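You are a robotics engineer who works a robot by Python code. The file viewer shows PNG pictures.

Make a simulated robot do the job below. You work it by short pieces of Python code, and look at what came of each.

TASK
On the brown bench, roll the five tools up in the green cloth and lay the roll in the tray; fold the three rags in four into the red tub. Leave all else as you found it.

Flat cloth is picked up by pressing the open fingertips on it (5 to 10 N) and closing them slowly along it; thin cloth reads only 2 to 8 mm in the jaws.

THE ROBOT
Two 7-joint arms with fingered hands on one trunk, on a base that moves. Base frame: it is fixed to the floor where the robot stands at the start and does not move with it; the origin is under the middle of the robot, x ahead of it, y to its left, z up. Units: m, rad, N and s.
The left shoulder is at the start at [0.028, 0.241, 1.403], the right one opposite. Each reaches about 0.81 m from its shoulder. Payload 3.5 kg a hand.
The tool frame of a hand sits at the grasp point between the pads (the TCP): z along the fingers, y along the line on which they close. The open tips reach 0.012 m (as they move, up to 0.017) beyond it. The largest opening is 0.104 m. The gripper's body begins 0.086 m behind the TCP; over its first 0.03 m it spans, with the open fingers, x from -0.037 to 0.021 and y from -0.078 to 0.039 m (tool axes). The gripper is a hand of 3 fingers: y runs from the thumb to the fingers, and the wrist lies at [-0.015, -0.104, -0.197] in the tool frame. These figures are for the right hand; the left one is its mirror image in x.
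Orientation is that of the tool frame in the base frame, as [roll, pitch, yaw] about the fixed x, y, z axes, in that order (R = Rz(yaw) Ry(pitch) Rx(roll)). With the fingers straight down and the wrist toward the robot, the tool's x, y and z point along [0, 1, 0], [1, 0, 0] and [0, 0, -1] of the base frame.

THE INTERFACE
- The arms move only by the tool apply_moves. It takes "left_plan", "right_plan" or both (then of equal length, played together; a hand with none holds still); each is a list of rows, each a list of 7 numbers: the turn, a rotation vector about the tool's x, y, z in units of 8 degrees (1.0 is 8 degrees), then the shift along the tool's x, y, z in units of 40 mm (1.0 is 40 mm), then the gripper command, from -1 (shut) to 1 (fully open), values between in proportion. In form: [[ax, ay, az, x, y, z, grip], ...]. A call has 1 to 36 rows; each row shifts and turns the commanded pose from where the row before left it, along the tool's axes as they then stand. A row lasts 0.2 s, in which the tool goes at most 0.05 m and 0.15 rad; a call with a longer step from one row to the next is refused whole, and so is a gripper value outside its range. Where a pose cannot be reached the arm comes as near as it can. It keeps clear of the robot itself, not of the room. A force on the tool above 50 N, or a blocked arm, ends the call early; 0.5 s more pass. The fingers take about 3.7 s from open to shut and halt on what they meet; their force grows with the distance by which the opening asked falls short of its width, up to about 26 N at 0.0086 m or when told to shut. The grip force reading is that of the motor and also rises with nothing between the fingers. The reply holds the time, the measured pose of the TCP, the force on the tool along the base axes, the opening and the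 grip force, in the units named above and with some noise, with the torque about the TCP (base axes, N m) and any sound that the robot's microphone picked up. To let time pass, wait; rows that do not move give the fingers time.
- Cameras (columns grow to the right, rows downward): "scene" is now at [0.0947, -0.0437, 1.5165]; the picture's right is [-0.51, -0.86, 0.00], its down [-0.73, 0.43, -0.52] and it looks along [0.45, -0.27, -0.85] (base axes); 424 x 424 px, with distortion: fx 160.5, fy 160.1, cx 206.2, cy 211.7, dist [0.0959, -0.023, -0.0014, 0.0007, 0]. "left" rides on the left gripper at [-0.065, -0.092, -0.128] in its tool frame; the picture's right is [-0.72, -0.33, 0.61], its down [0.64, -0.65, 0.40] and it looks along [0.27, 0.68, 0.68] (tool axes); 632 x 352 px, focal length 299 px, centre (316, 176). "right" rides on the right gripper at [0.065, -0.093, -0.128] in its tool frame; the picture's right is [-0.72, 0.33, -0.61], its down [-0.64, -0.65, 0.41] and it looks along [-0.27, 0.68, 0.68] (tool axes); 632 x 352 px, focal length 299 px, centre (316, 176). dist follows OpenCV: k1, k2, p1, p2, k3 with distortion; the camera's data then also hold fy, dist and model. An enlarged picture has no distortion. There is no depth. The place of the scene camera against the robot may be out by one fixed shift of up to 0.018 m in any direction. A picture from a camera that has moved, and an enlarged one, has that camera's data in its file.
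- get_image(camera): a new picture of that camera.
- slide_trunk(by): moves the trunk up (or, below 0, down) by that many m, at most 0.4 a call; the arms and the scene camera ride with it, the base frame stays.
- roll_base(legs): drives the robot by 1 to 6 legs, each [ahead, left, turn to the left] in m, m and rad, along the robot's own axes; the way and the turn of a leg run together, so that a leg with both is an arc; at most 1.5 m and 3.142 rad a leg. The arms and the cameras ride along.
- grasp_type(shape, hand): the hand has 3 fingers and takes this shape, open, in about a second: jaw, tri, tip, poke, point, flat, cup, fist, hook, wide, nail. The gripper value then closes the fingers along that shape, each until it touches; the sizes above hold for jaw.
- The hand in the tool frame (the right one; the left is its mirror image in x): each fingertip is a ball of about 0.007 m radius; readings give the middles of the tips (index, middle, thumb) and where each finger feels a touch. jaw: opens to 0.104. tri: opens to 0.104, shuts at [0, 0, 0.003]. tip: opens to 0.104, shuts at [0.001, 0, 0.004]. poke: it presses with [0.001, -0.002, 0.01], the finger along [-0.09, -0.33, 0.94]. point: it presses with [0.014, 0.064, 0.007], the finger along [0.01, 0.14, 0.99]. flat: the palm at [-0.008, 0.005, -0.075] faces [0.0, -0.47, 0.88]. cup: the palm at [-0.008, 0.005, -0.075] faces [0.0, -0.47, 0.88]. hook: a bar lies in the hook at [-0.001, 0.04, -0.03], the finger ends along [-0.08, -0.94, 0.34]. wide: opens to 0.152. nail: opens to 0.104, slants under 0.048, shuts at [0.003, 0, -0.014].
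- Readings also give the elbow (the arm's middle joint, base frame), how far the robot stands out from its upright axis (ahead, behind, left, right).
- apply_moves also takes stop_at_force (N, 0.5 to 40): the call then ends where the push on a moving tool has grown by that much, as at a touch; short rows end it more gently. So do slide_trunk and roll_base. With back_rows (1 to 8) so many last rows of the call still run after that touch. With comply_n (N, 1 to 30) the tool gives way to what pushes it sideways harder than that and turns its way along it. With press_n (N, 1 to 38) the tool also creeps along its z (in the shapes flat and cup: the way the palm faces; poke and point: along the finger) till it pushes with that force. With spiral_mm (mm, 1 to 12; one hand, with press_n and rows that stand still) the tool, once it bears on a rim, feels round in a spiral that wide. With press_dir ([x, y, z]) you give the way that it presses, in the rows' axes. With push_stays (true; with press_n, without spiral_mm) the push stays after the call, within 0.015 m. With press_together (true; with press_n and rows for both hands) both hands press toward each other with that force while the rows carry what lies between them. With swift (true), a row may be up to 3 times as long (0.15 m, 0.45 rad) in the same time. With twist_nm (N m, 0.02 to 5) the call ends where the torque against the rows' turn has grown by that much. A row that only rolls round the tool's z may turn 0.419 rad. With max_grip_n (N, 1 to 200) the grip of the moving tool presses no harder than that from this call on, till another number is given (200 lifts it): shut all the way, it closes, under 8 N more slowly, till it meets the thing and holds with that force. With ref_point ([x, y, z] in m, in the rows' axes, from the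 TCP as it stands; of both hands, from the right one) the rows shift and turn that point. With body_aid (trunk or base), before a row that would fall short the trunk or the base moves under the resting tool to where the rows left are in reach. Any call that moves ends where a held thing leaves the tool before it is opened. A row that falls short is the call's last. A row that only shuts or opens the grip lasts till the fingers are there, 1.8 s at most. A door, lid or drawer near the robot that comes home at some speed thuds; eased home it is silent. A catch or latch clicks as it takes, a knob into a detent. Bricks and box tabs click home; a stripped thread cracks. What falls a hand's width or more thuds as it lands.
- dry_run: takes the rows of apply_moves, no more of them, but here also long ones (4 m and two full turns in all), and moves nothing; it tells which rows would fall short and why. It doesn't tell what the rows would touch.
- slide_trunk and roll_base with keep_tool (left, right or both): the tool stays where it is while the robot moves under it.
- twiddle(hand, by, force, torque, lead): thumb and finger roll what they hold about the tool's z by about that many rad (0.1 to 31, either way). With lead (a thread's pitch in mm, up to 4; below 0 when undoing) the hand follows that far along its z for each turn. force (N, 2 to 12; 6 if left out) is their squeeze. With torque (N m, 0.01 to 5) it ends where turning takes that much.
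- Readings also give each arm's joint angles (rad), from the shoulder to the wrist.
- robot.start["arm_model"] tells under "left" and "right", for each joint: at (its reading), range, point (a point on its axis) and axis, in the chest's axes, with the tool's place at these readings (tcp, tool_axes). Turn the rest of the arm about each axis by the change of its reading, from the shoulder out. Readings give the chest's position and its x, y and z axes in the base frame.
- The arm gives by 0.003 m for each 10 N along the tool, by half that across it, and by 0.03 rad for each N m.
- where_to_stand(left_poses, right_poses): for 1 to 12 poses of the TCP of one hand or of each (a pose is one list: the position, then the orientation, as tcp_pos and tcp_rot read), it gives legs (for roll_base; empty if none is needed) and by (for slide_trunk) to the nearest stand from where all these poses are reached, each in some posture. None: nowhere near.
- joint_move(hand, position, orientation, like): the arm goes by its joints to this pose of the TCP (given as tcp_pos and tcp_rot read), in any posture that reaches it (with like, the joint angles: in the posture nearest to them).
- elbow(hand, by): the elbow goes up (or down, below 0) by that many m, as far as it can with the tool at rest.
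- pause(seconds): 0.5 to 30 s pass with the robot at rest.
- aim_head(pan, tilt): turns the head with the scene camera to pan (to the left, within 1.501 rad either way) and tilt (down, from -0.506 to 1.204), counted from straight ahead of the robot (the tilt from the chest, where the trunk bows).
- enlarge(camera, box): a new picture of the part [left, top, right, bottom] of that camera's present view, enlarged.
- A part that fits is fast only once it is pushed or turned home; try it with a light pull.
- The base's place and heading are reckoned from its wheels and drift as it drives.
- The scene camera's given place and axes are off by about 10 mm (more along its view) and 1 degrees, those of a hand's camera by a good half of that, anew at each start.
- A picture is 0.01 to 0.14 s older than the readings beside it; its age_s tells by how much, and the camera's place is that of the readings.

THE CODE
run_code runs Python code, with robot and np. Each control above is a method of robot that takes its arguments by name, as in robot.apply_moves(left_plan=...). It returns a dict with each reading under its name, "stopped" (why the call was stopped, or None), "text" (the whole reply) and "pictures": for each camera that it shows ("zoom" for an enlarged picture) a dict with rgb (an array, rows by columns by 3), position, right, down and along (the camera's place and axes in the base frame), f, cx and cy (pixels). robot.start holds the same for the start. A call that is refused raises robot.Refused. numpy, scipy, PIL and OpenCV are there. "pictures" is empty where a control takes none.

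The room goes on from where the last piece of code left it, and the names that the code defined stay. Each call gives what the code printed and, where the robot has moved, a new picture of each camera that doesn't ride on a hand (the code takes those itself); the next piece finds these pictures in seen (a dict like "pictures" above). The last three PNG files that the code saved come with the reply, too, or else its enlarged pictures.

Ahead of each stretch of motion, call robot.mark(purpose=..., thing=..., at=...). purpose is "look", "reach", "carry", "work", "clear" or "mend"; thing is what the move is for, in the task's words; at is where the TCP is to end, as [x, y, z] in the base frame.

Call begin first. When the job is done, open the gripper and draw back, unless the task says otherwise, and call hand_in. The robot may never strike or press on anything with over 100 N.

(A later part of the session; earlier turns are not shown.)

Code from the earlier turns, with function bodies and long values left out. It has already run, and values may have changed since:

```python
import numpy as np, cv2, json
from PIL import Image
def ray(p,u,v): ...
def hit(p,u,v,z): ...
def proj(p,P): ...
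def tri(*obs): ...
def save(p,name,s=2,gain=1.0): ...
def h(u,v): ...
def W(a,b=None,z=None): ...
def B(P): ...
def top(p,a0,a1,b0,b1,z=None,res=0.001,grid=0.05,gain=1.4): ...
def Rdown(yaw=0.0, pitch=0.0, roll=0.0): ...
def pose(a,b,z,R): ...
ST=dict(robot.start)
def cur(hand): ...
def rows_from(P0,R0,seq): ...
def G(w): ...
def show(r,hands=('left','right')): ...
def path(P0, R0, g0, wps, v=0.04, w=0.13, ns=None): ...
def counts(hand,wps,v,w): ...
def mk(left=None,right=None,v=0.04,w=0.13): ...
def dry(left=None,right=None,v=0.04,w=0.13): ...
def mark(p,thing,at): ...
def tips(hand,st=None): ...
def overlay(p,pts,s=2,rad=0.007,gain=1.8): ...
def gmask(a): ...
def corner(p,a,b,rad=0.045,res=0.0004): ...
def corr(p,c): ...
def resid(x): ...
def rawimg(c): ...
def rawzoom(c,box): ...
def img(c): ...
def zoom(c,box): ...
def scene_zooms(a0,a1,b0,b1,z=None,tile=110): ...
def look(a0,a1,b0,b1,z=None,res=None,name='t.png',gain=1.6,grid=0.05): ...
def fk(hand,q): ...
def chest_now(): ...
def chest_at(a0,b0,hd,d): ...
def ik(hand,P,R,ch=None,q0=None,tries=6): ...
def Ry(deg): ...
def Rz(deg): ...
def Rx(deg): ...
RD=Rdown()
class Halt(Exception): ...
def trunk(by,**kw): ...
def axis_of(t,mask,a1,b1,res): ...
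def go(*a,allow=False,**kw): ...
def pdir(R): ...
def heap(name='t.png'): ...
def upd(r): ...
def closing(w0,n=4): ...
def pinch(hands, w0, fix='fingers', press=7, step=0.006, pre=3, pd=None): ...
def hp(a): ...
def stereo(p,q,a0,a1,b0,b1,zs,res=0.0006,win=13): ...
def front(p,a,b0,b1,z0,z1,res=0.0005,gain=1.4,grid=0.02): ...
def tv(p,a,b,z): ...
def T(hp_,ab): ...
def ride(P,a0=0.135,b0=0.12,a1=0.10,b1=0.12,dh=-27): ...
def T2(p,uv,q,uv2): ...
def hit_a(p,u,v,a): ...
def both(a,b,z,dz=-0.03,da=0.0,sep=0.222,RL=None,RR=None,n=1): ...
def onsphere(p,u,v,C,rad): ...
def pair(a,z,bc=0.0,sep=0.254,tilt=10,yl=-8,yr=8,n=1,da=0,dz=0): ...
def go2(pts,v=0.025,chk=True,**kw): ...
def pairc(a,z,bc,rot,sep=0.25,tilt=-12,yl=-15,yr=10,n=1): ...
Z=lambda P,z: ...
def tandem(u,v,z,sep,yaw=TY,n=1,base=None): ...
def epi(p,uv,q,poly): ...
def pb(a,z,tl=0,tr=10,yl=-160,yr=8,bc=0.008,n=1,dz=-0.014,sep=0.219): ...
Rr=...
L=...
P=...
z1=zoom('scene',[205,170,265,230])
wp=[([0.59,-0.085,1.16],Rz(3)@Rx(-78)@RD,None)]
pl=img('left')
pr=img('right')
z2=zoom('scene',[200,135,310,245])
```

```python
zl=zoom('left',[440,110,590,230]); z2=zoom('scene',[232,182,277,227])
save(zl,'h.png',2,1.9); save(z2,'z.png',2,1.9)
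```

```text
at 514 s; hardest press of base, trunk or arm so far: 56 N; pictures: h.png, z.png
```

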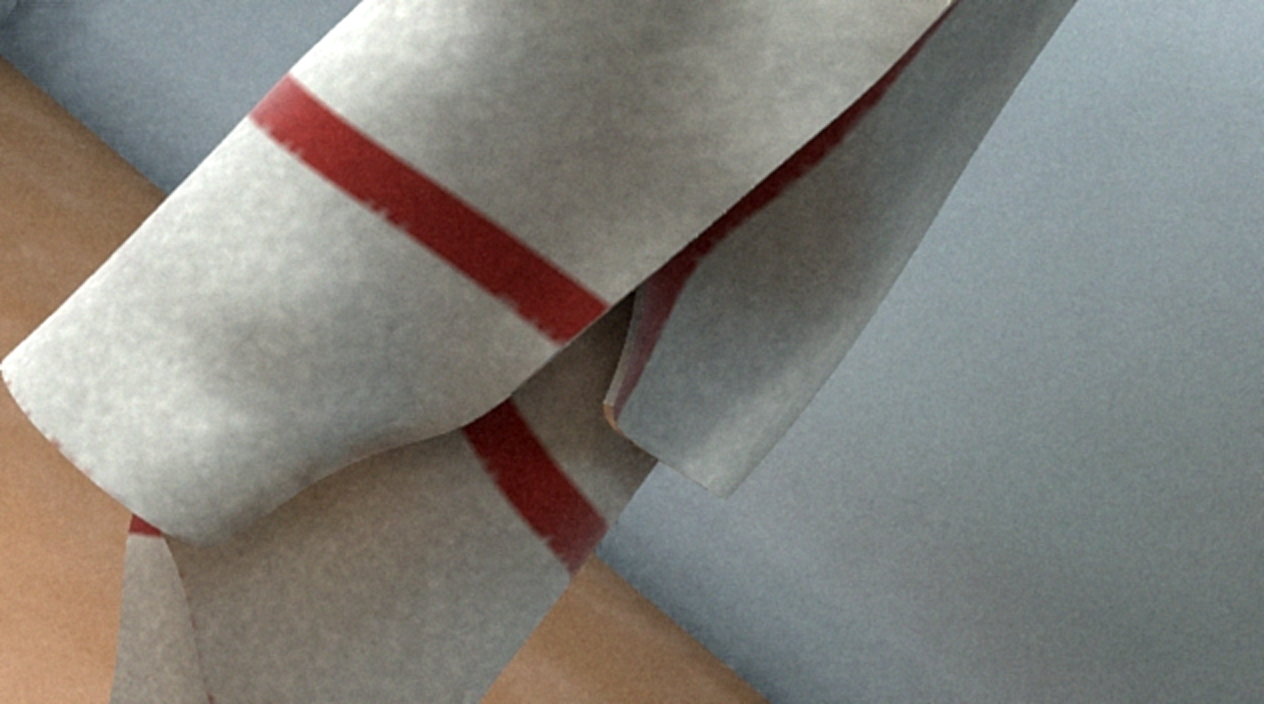

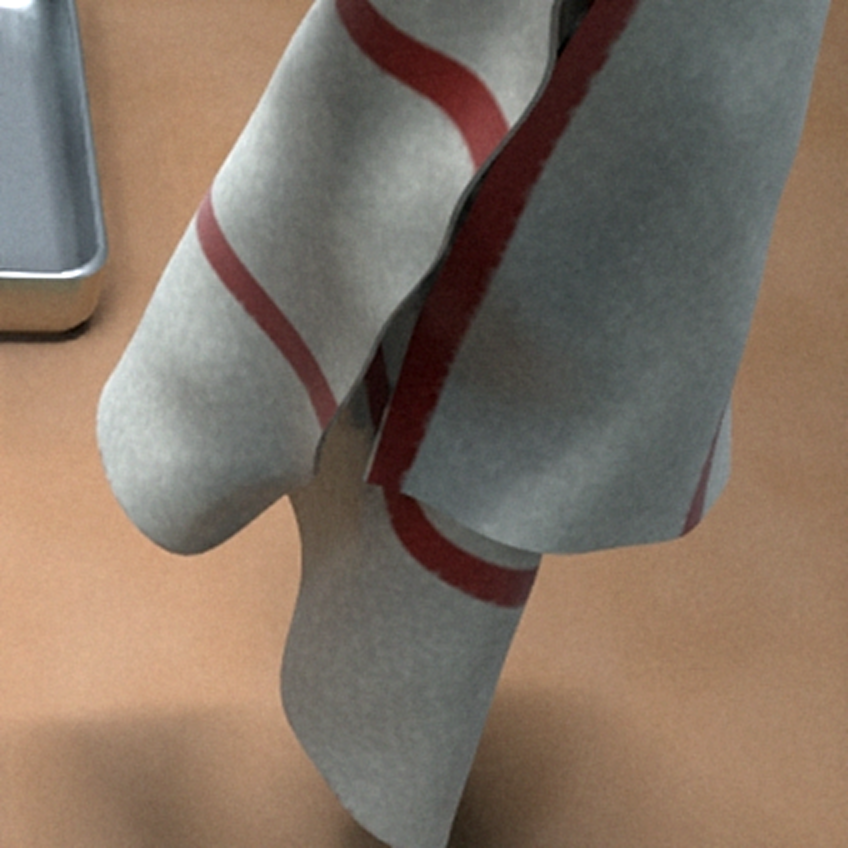

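```python
print('c4',T2(zl,(606,405),z2,(367,483)))
print('E2@stripe3',T2(zl,(585,325),z2,(331,415)))
print('E2 low',T2(zl,(500,405),z2,(315,472)))
print('tube bottom',T2(zl,(190,545),z2,(185,553)))
poly=[(367,483),(402,492),(470,523),(540,552),(620,547),(685,536)]
for uv in ((625,435),(670,465),(725,497)): print('hem bottom',uv,epi(zl,uv,z2,poly))
poly=[(367,483),(385,400),(420,320),(470,205)]
for uv in ((622,360),(635,295)): print('hem edge',uv,epi(zl,uv,z2,poly))
print('inner stripe',T2(zl,(590,550),z2,(530,590)),T2(zl,(490,415),z2,(400,510)))
```

```text
c4 (array([ 0.5673, -0.0752,  0.9551]), 0.0003)
E2@stripe3 (array([ 0.5752, -0.0691,  0.9643]), 0.0002)
E2 low (array([ 0.5768, -0.0704,  0.9473]), 0.0003)
tube bottom (array([ 0.5959, -0.0605,  0.9007]), 0.0005)
hem bottom (625, 435) (array([ 0.5657, -0.0854,  0.9504]), 0.0)
hem bottom (670, 465) (array([ 0.5608, -0.0945,  0.948 ]), 0.0)
hem bottom (725, 497) (array([ 0.5568, -0.1141,  0.9431]), 0.0)
hem edge (622, 360) (array([ 0.5704, -0.0762,  0.9613]), 0.0)
hem edge (635, 295) (array([ 0.5756, -0.0783,  0.969 ]), 0.0)
inner stripe (array([ 0.5642, -0.1124,  0.9231]), 0.0009) (array([ 0.5795, -0.0887,  0.9366]), 0.0043)
at 514 s; hardest press of base, trunk or arm so far: 56 N; pictures: none, as the robot has not moved
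```

```python
c4=np.array([0.5673,-0.0752,0.9551]); eb=np.array([-0.25,-0.93,-0.28]); eh=np.array([0.49,-0.18,0.85]); nrm=np.array([-0.84,0.075,0.5])
for yaw,pit,roll in ((12,15,-82),(12,8,-82),(20,10,-80),(12,0,-80)):
    RL=Rz(yaw)@Ry(pit)@Rx(roll)@RD
    Pg=c4+0.006*eb+0.007*eh-0.004*RL[:,1]
    print(yaw,pit,roll,Pg.round(3),'index',(Pg+RL@[-0.006,0.014,0.004]).round(3),'mid',(Pg+RL@[0.011,0.014,0.004]).round(3))
    dry([(Pg-0.04*RL[:,2],RL,G(0.014)),(Pg+0.006*RL[:,2],RL,None,4)],None,v=0.03)
```

```text
12 15 -82 [ 0.565 -0.083  0.96 ] index [ 0.581 -0.084  0.962] mid [ 0.576 -0.083  0.946]
n 10 every row is in reach
12 8 -82 [ 0.565 -0.083  0.96 ] index [ 0.581 -0.085  0.963] mid [ 0.578 -0.083  0.947]
n 10 every row is in reach
20 10 -80 [ 0.566 -0.083  0.96 ] index [ 0.581 -0.083  0.963] mid [ 0.577 -0.081  0.946]
n 10 every row is in reach
12 0 -80 [ 0.565 -0.083  0.959] index [ 0.58  -0.085  0.965] mid [ 0.579 -0.082  0.948]
n 10 every row is in reach
at 514 s; hardest press of base, trunk or arm so far: 56 N; pictures: scene
```

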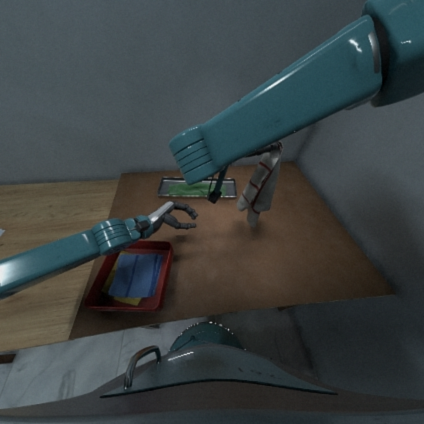

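```python
import inspect
print(cur('left'),cur('right'))
```

```text
(array([0.556 , 0.1151, 0.9344]), array([[ 0.0666,  0.9904, -0.1211],
       [ 0.4666, -0.1382, -0.8736],
       [-0.882 ,  0.0017, -0.4713]])) (array([ 0.5902, -0.0846,  1.159 ]), array([[-0.0168,  0.9985,  0.0518],
       [ 0.2144,  0.0542, -0.9752],
       [-0.9766, -0.0053, -0.215 ]]))
at 514 s; hardest press of base, trunk or arm so far: 56 N; pictures: none, as the robot has not moved
```

```python
pl=img('left');pr=img('right');ps=img('scene')
for p,n in((pl,'l.png'),(pr,'r.png'),(ps,'s.png')):
    a=np.clip(p['rgb'].astype(float)*1.3,0,255).astype(np.uint8)
    a=cv2.resize(a,None,fx=2,fy=2,interpolation=cv2.INTER_CUBIC)
    uv=proj(p,W(c4))[0]
    cv2.circle(a,(int(uv[0]*2),int(uv[1]*2)),6,(0,255,0),1)
    Image.fromarray(a).save(n)
print(c4,eb,eh)
```

```text
[ 0.5673 -0.0752  0.9551] [-0.25 -0.93 -0.28] [ 0.49 -0.18  0.85]
at 514 s; hardest press of base, trunk or arm so far: 56 N; pictures: l.png, r.png, s.png
```

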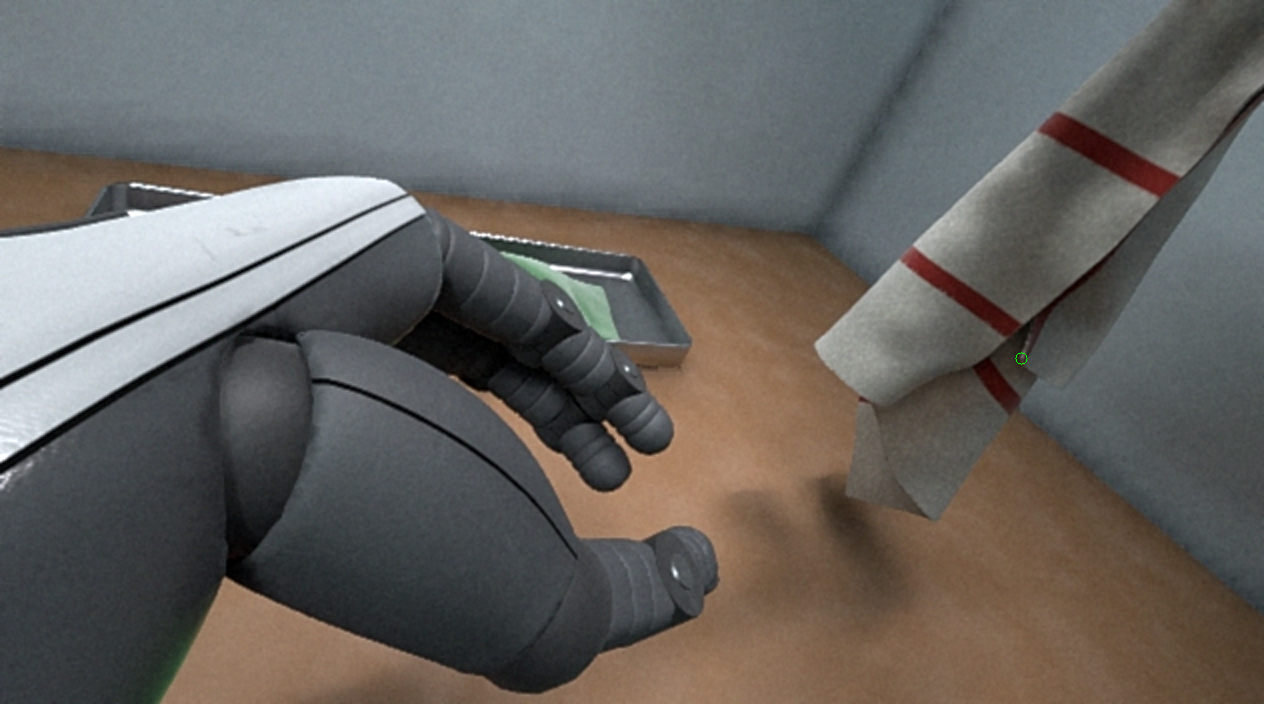

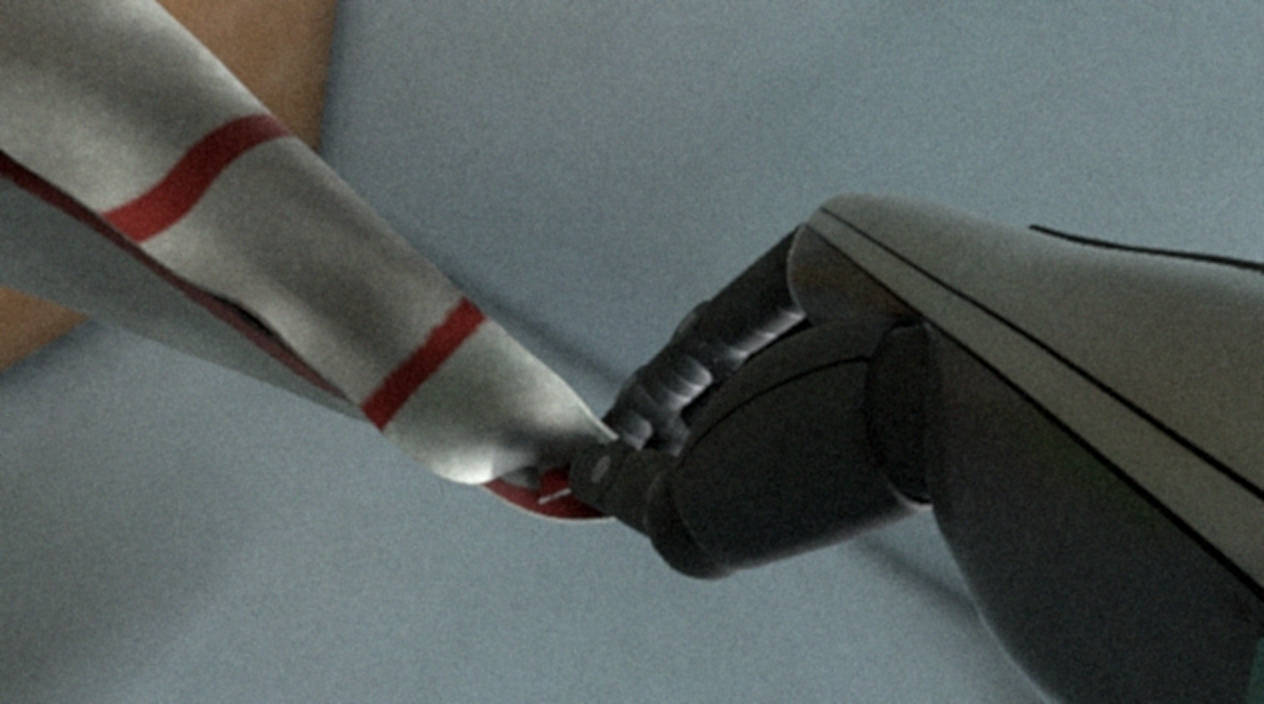

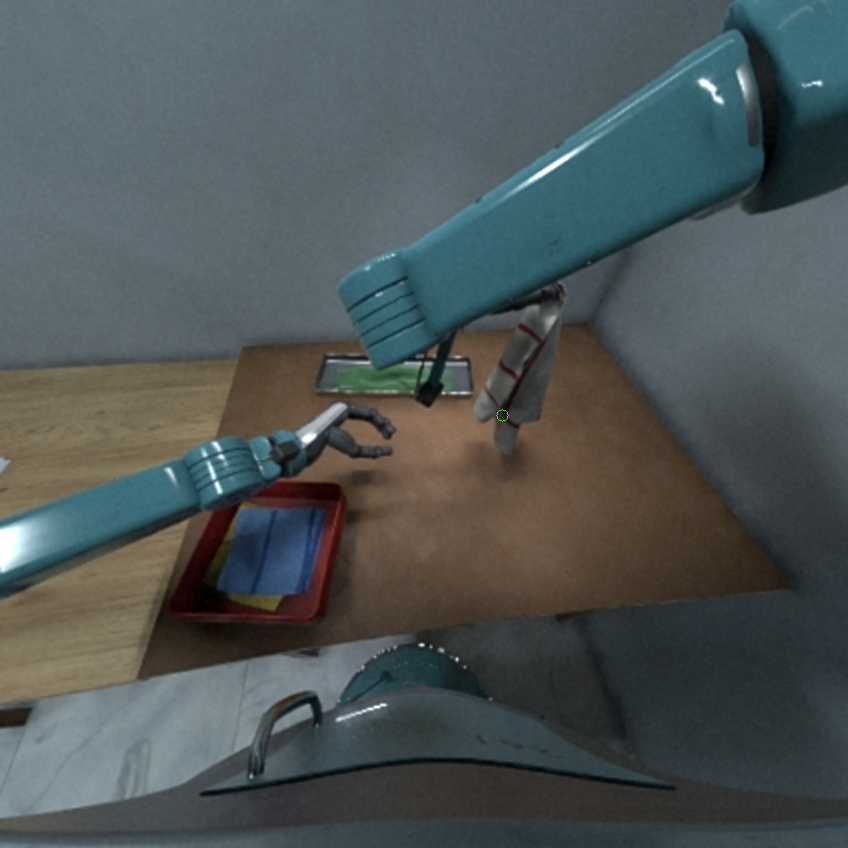

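```python
zl=zoom('left',[400,100,580,280]); zs=zoom('scene',[225,160,295,230])
for p,n in((zl,'l.png'),(zs,'s.png')):
    a=np.clip(p['rgb'].astype(float)*1.6,0,255).astype(np.uint8)
    a=cv2.resize(a,None,fx=2,fy=2,interpolation=cv2.INTER_CUBIC)
    uv=proj(p,W(c4))[0]
    cv2.circle(a,(int(uv[0]*2),int(uv[1]*2)),6,(0,255,0),1)
    Image.fromarray(a).save(n)
```

```text
at 514 s; hardest press of base, trunk or arm so far: 56 N; pictures: l.png, s.png
```

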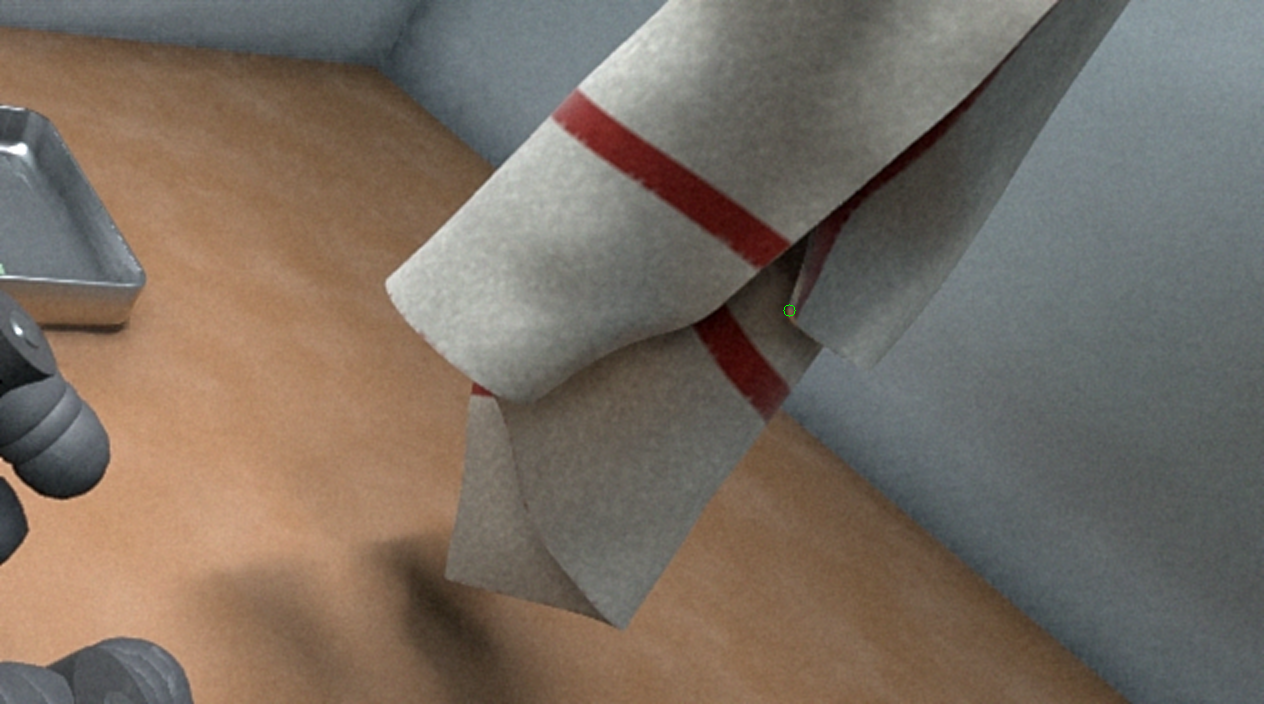

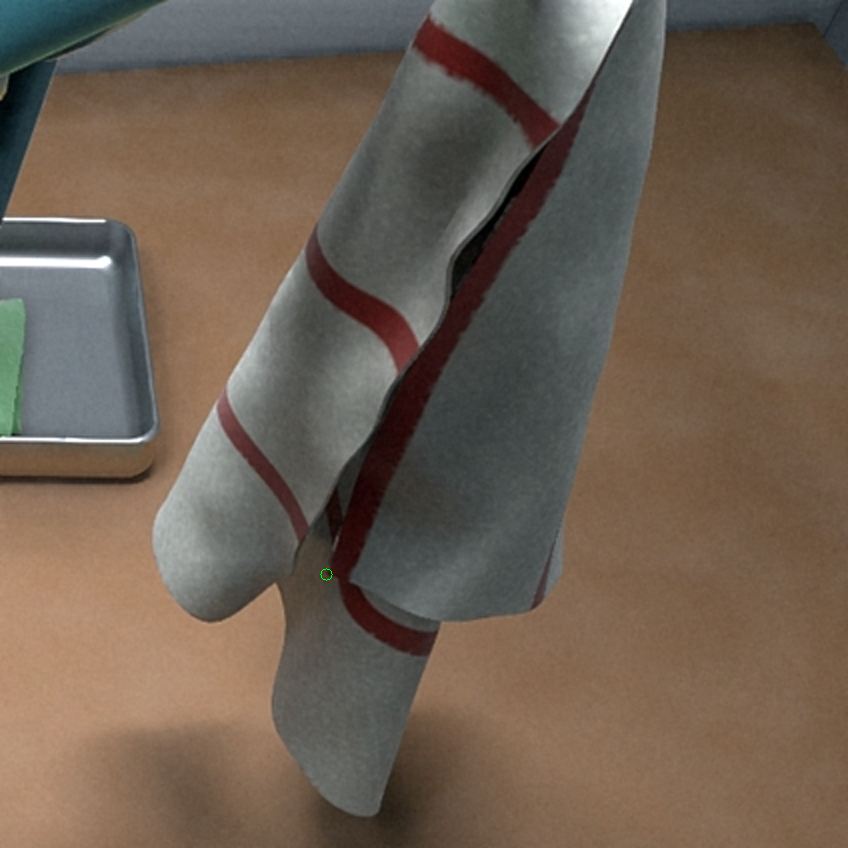

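```python
RL=Rz(18)@Ry(12)@Rx(-80)@RD
Pg=c4+0.006*eb+0.007*eh-0.004*RL[:,1]
Pp=Pg-0.035*RL[:,2]
print(Pg,Pp,RL)
Lw=[(Pp,RL,G(0.015))]
if dry(Lw,None,v=0.025):
    mark('reach','striped rag, free hem corner',Pg)
    go(Lw,None,v=0.025)
zl=zoom('left',[280,120,520,300]); zs=zoom('scene',[215,160,295,240])
for p,n in((zl,'l.png'),(zs,'s.png')):
    a=np.clip(p['rgb'].astype(float)*1.6,0,255).astype(np.uint8)
    a=cv2.resize(a,None,fx=2,fy=2,interpolation=cv2.INTER_CUBIC)
    uv=proj(p,W(c4))[0]
    cv2.circle(a,(int(uv[0]*2),int(uv[1]*2)),6,(0,255,0),1)
    Image.fromarray(a).save(n)
```

```text
[ 0.5655 -0.0832  0.9602] [ 0.5561 -0.0501  0.9661] [[-0.2484  0.9303  0.27  ]
 [ 0.1019  0.3023 -0.9478]
 [-0.9633 -0.2079 -0.1699]]
n 7 every row is in reach
left P [ 0.5557 -0.0505  0.9663] z [ 0.27 -0.95 -0.17] y [ 0.93  0.3  -0.21] w 0.0129 gf 0.3 F [0.  2.4 4.9] elb [0.228 0.317 0.942]
t 516.0 chest [0.1341 0.116  1.2415]
at 516 s; hardest press of base, trunk or arm so far: 56 N; pictures: scene, l.png, s.png
```

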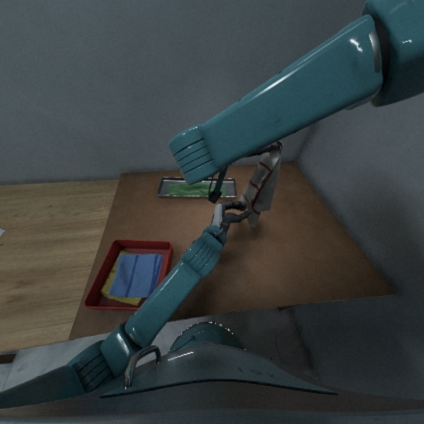

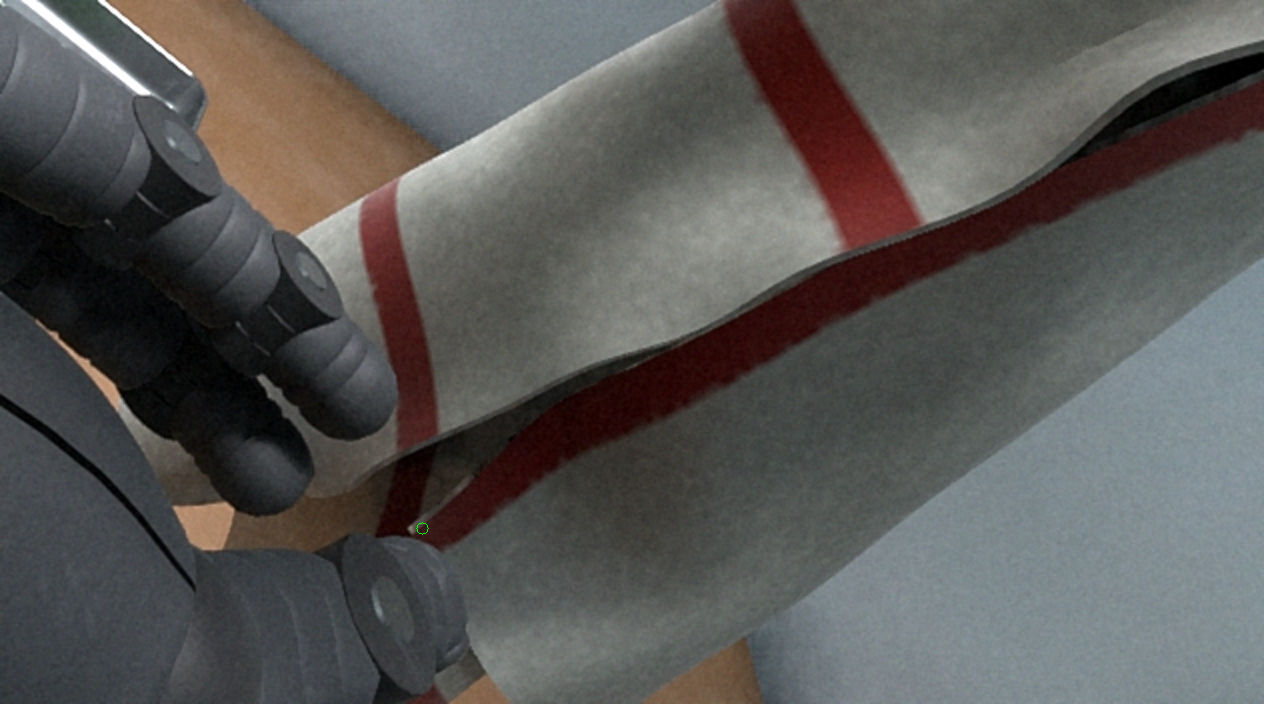

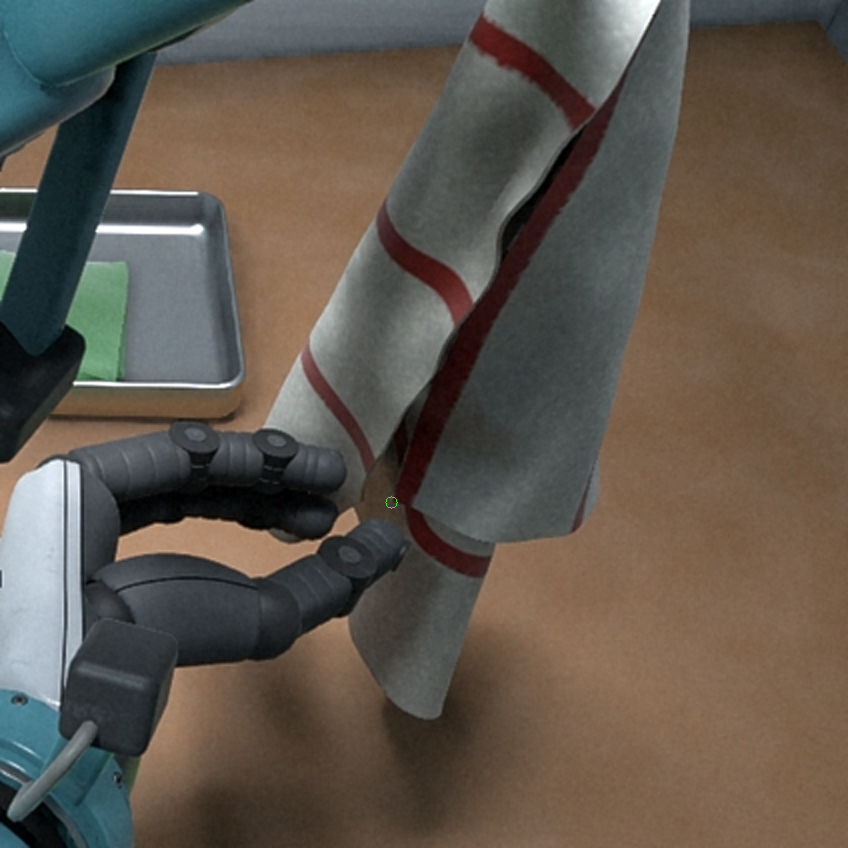

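```python
print(B(tips('left')[0]),B(tips('left')[1]),B(tips('left')[2]))
print('c4 in tool at Pg',RL.T@(c4-Pg))
go([(Pg,RL,G(0.015))],None,v=0.012)
def zz(boxl=[280,120,520,300],boxs=[225,170,295,240],g=1.6,pts=[],cam='left'):
    global zl,zs
    zl=zoom(cam,boxl); zs=zoom('scene',boxs)
    for p,n in((zl,'l.png'),(zs,'s.png')):
        a=np.clip(p['rgb'].astype(float)*g,0,255).astype(np.uint8)
        a=cv2.resize(a,None,fx=2,fy=2,interpolation=cv2.INTER_CUBIC)
        for X in pts:
            uv=proj(p,W(X))[0]
            cv2.circle(a,(int(uv[0]*2),int(uv[1]*2)),6,(0,255,0),1)
        Image.fromarray(a).save(n)
zz([260,170,460,320],pts=[c4])
```

```text
[ 0.5727 -0.0504  0.9685] [ 0.5666 -0.0482  0.9517] [ 0.5417 -0.058   0.9697]
c4 in tool at Pg [ 0.0053  0.0052 -0.0063]
left P [ 0.5657 -0.0827  0.9607] z [ 0.27 -0.95 -0.17] y [ 0.93  0.31 -0.2 ] w 0.0129 gf 0.1 F [0.1 2.3 4.5] elb [0.249 0.296 0.949]
t 517.6 chest [0.1342 0.1165 1.2411]
at 518 s; hardest press of base, trunk or arm so far: 56 N; pictures: scene, l.png, s.png
```

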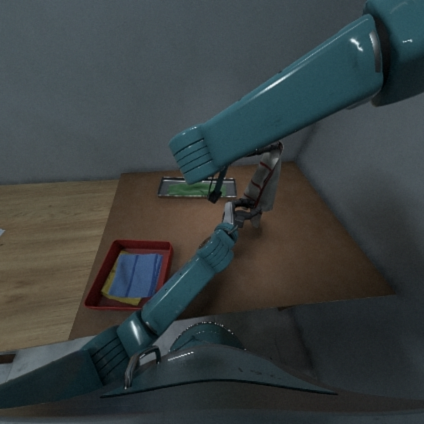

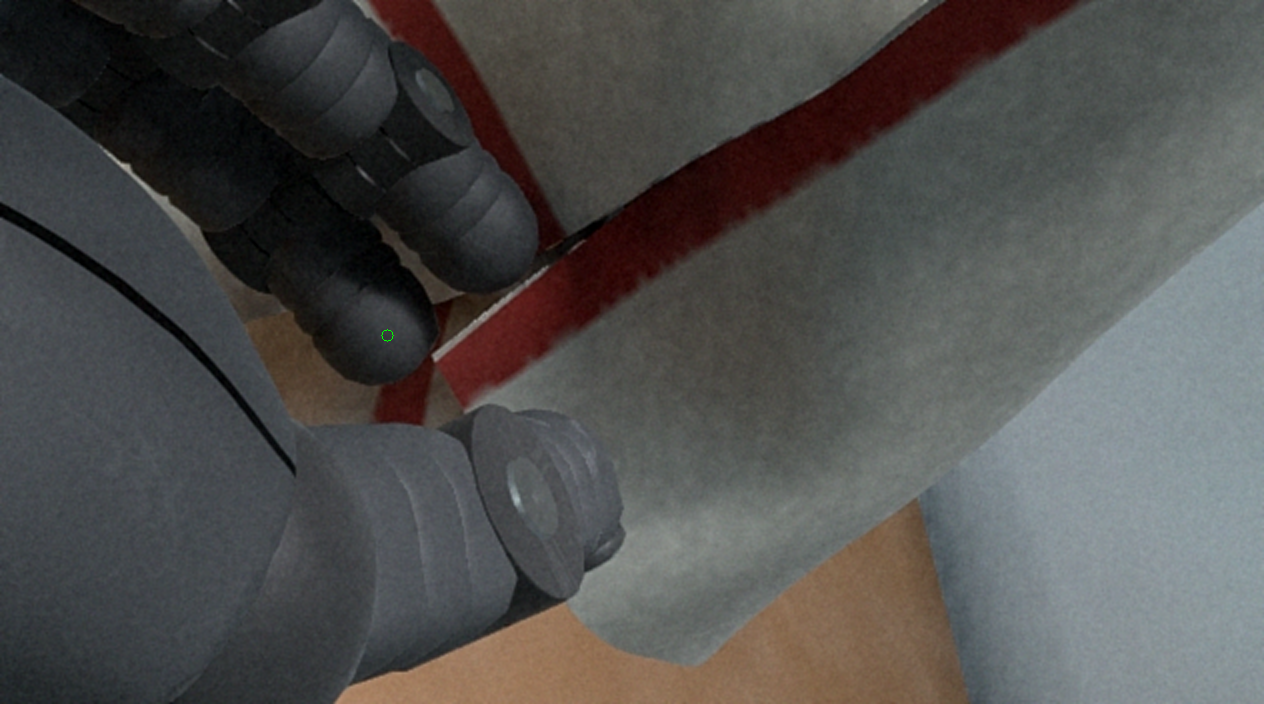

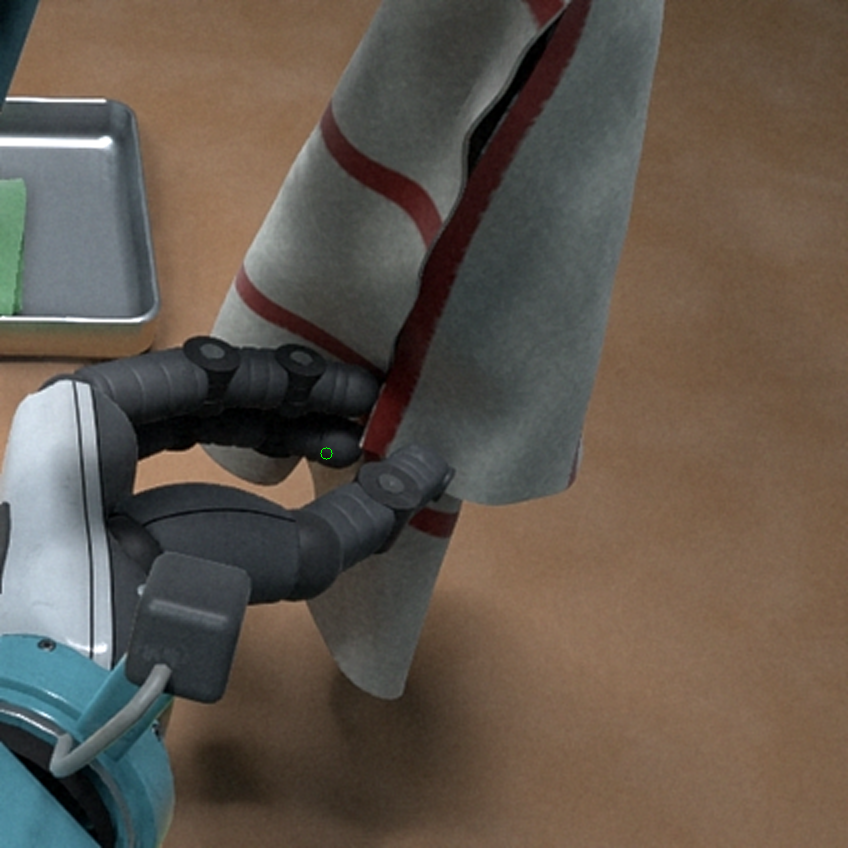

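```python
print(h(10,10))
X,e=T2(zl,(434,357),zs,(362,448));print(X,e)
P,R=cur('left')
print('tool',R.T@(X-P))
X2,e=epi(zl,(545,268),zs,[(362,448),(385,385),(400,330),(420,280)]);print(X2,e,R.T@(X2-P))
X3,e=epi(zl,(468,410),zs,[(362,448),(385,460),(450,497)]);print(X3,e,R.T@(X3-P))
print(ST['left_fingertips'])
```

```text
(4.75, 4.75)
[ 0.5755 -0.0892  0.9462] 0.0007
tool [0.011  0.0101 0.0113]
[ 0.5888 -0.0981  0.9565] 0.0 [-0.0031  0.0176  0.0217]
[ 0.5684 -0.0916  0.9496] 0.0 [0.0092 0.002  0.0111]
[[-0.0064, 0.0154, 0.004], [0.0115, 0.0139, 0.0032], [-0.0005, -0.016, 0.0028]]
at 518 s; hardest press of base, trunk or arm so far: 56 N; pictures: none, as the robot has not moved
```

```python
T=tips('left')
print('left',proj(zl,T)*2+0.5)
print('scene',proj(zs,T)*2+0.5)
print(zl['f'],zs['f'],B(zl['position']),B(zs['position']))
zs2=zoom('scene',[240,195,272,220]); 
a=np.clip(zs2['rgb'].astype(float)*2.6,0,255).astype(np.uint8);a=cv2.resize(a,None,fx=2,fy=2,interpolation=cv2.INTER_CUBIC)
for t in T:
    uv=proj(zs2,t)[0];d=np.linalg.norm(t-np.array(zs2['position']));cv2.circle(a,(int(uv[0]*2),int(uv[1]*2)),int(2*zs2['f']*0.007/d),(0,255,0),1)
Image.fromarray(a).save('s.png')
zl2=zoom('left',[305,200,375,270]); 
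a=np.clip(zl2['rgb'].astype(float)*2.6,0,255).astype(np.uint8);a=cv2.resize(a,None,fx=2,fy=2,interpolation=cv2.INTER_CUBIC)
for t in T:
    uv=proj(zl2,t)[0];d=np.linalg.norm(t-np.array(zl2['position']));cv2.circle(a,(int(uv[0]*2),int(uv[1]*2)),int(2*zl2['f']*0.007/d),(0,255,0),1)
Image.fromarray(a).save('l.png')
```

```text
left [[487.3274 221.1155]
 [377.134  322.8696]
 [552.7747 487.1212]]
scene [[342.9315 388.6777]
 [327.7675 445.5781]
 [408.3891 473.16  ]]
700.9 975.8 [ 0.4749 -0.0007  1.0524] [0.2603 0.1144 1.3632]
at 519 s; hardest press of base, trunk or arm so far: 56 N; pictures: s.png, l.png
```

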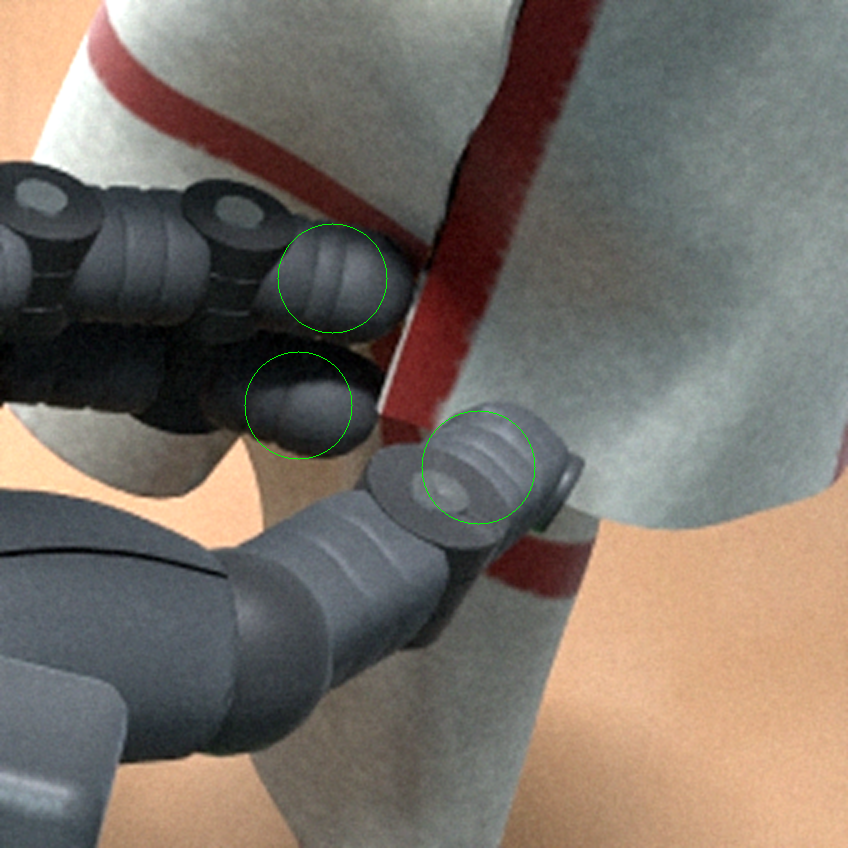

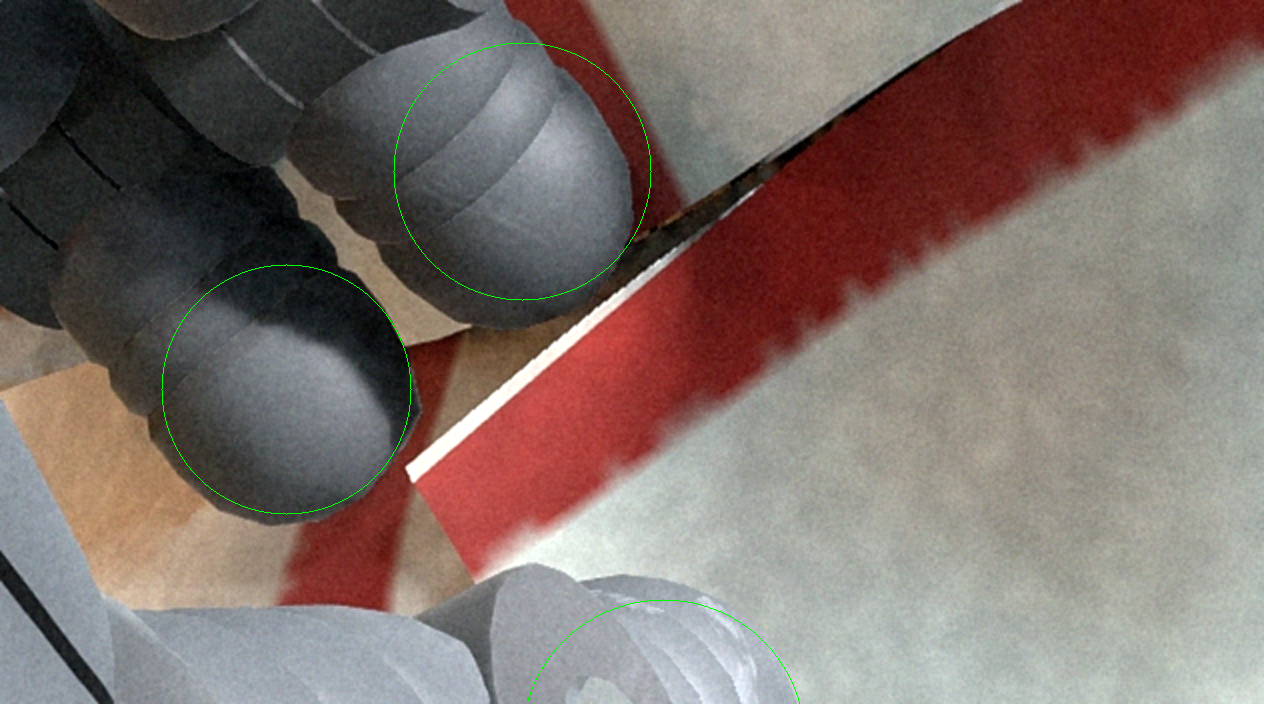

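```python
X,e=T2(zl2,(411,460),zs2,(356,410));print(X,e,R.T@(X-P))
for uv in [(560,335),(700,225)]:
    X2,e=epi(zl2,uv,zs2,[(356,410),(397,280),(440,160)]);print(X2,e,R.T@(X2-P))
X3,e=epi(zl2,(480,570),zs2,[(356,410),(413,428),(560,510)]);print(X3,e,R.T@(X3-P))
```

```text
[ 0.5707 -0.0841  0.9524] 0.0 [0.0066 0.0059 0.0041]
[ 0.5736 -0.0854  0.9626] 0.0 [-0.004   0.0061  0.0045]
[ 0.5749 -0.0857  0.9726] 0.0 [-0.014   0.0052  0.0034]
[ 0.5691 -0.0916  0.9494] 0.0001 [0.0092 0.0027 0.0113]
at 519 s; hardest press of base, trunk or arm so far: 56 N; pictures: none, as the robot has not moved
```

```python
P,R=cur('left')
P2=P+0.010*RL[:,2]+0.002*RL[:,1]
go([(P2,RL,G(0.016))],None,v=0.012)
zz([280,170,420,300],[238,190,280,225],g=2.2)
```

```text
left P [ 0.5704 -0.0918  0.9586] z [ 0.27 -0.95 -0.17] y [ 0.93  0.31 -0.21] w 0.0137 gf 0.1 F [-0.   2.3  4.4] elb [0.259 0.292 0.953]
t 519.6 chest [0.1342 0.1165 1.2411]
at 520 s; hardest press of base, trunk or arm so far: 56 N; pictures: scene, l.png, s.png
```

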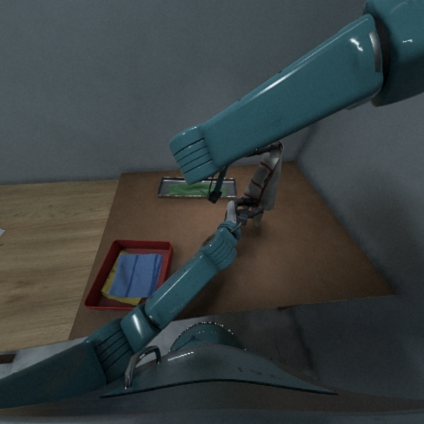

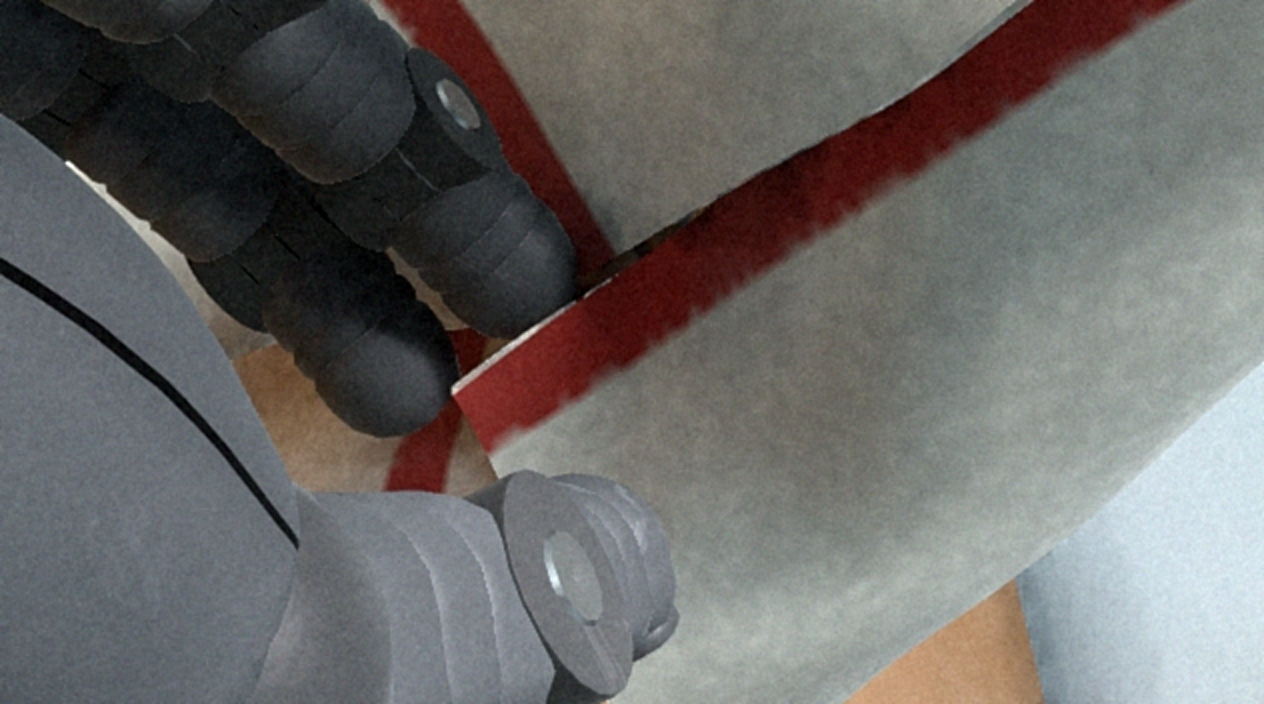

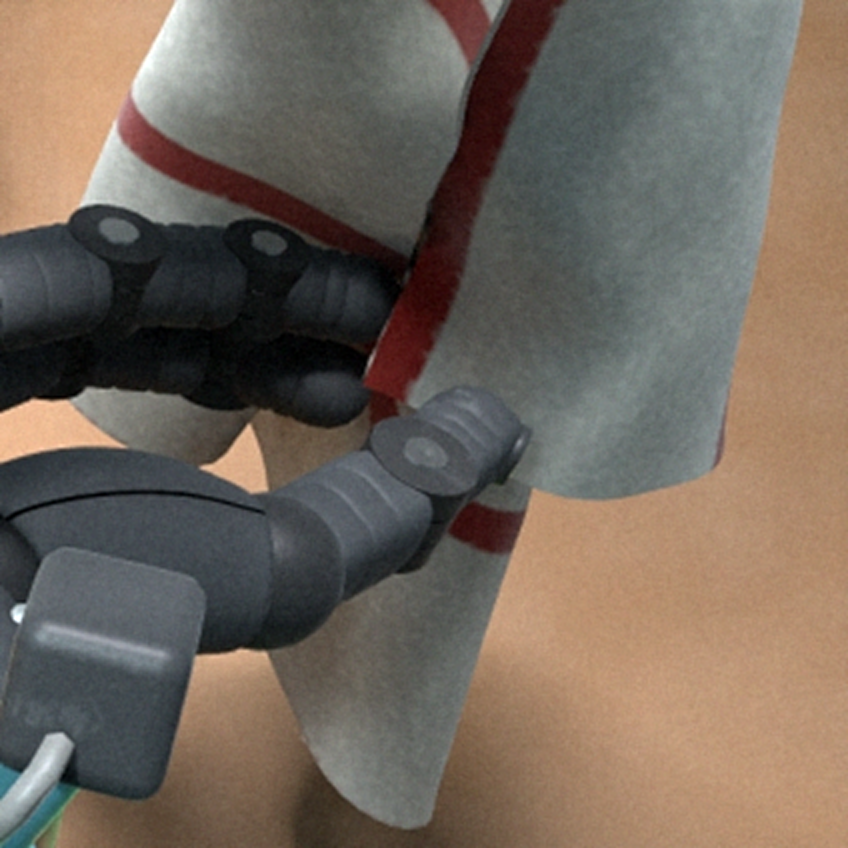

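```python
P,R=cur('left')
Tp=B(tips('left')[0])*0.5+B(tips('left')[1])*0.5
RL2=Rz(36)@Ry(12)@Rx(-80)@RD
w=0.020
off=np.array([0.0025,0.007+w/2,0.0036])
P3=Tp+np.array([-0.004,0,0.003])-RL2@off
print(Tp,P3)
Lw=[(P3,RL2,G(w+0.002),5)]
if dry(Lw,None,v=0.012):
    go(Lw,None,v=0.012)
zz([280,170,420,300],[238,190,280,225],g=2.2)
```

```text
[ 0.5852 -0.091   0.9524] [ 0.5664 -0.0979  0.962 ]
n 5 every row is in reach
left P [ 0.5667 -0.098   0.9618] z [ 0.55 -0.82 -0.17] y [ 0.79  0.57 -0.21] w 0.019 gf 0.2 F [-0.9  2.3  4.1] elb [0.348 0.282 0.995]
t 523.6 chest [0.1347 0.1164 1.2405]
at 524 s; hardest press of base, trunk or arm so far: 56 N; pictures: scene, l.png, s.png
```

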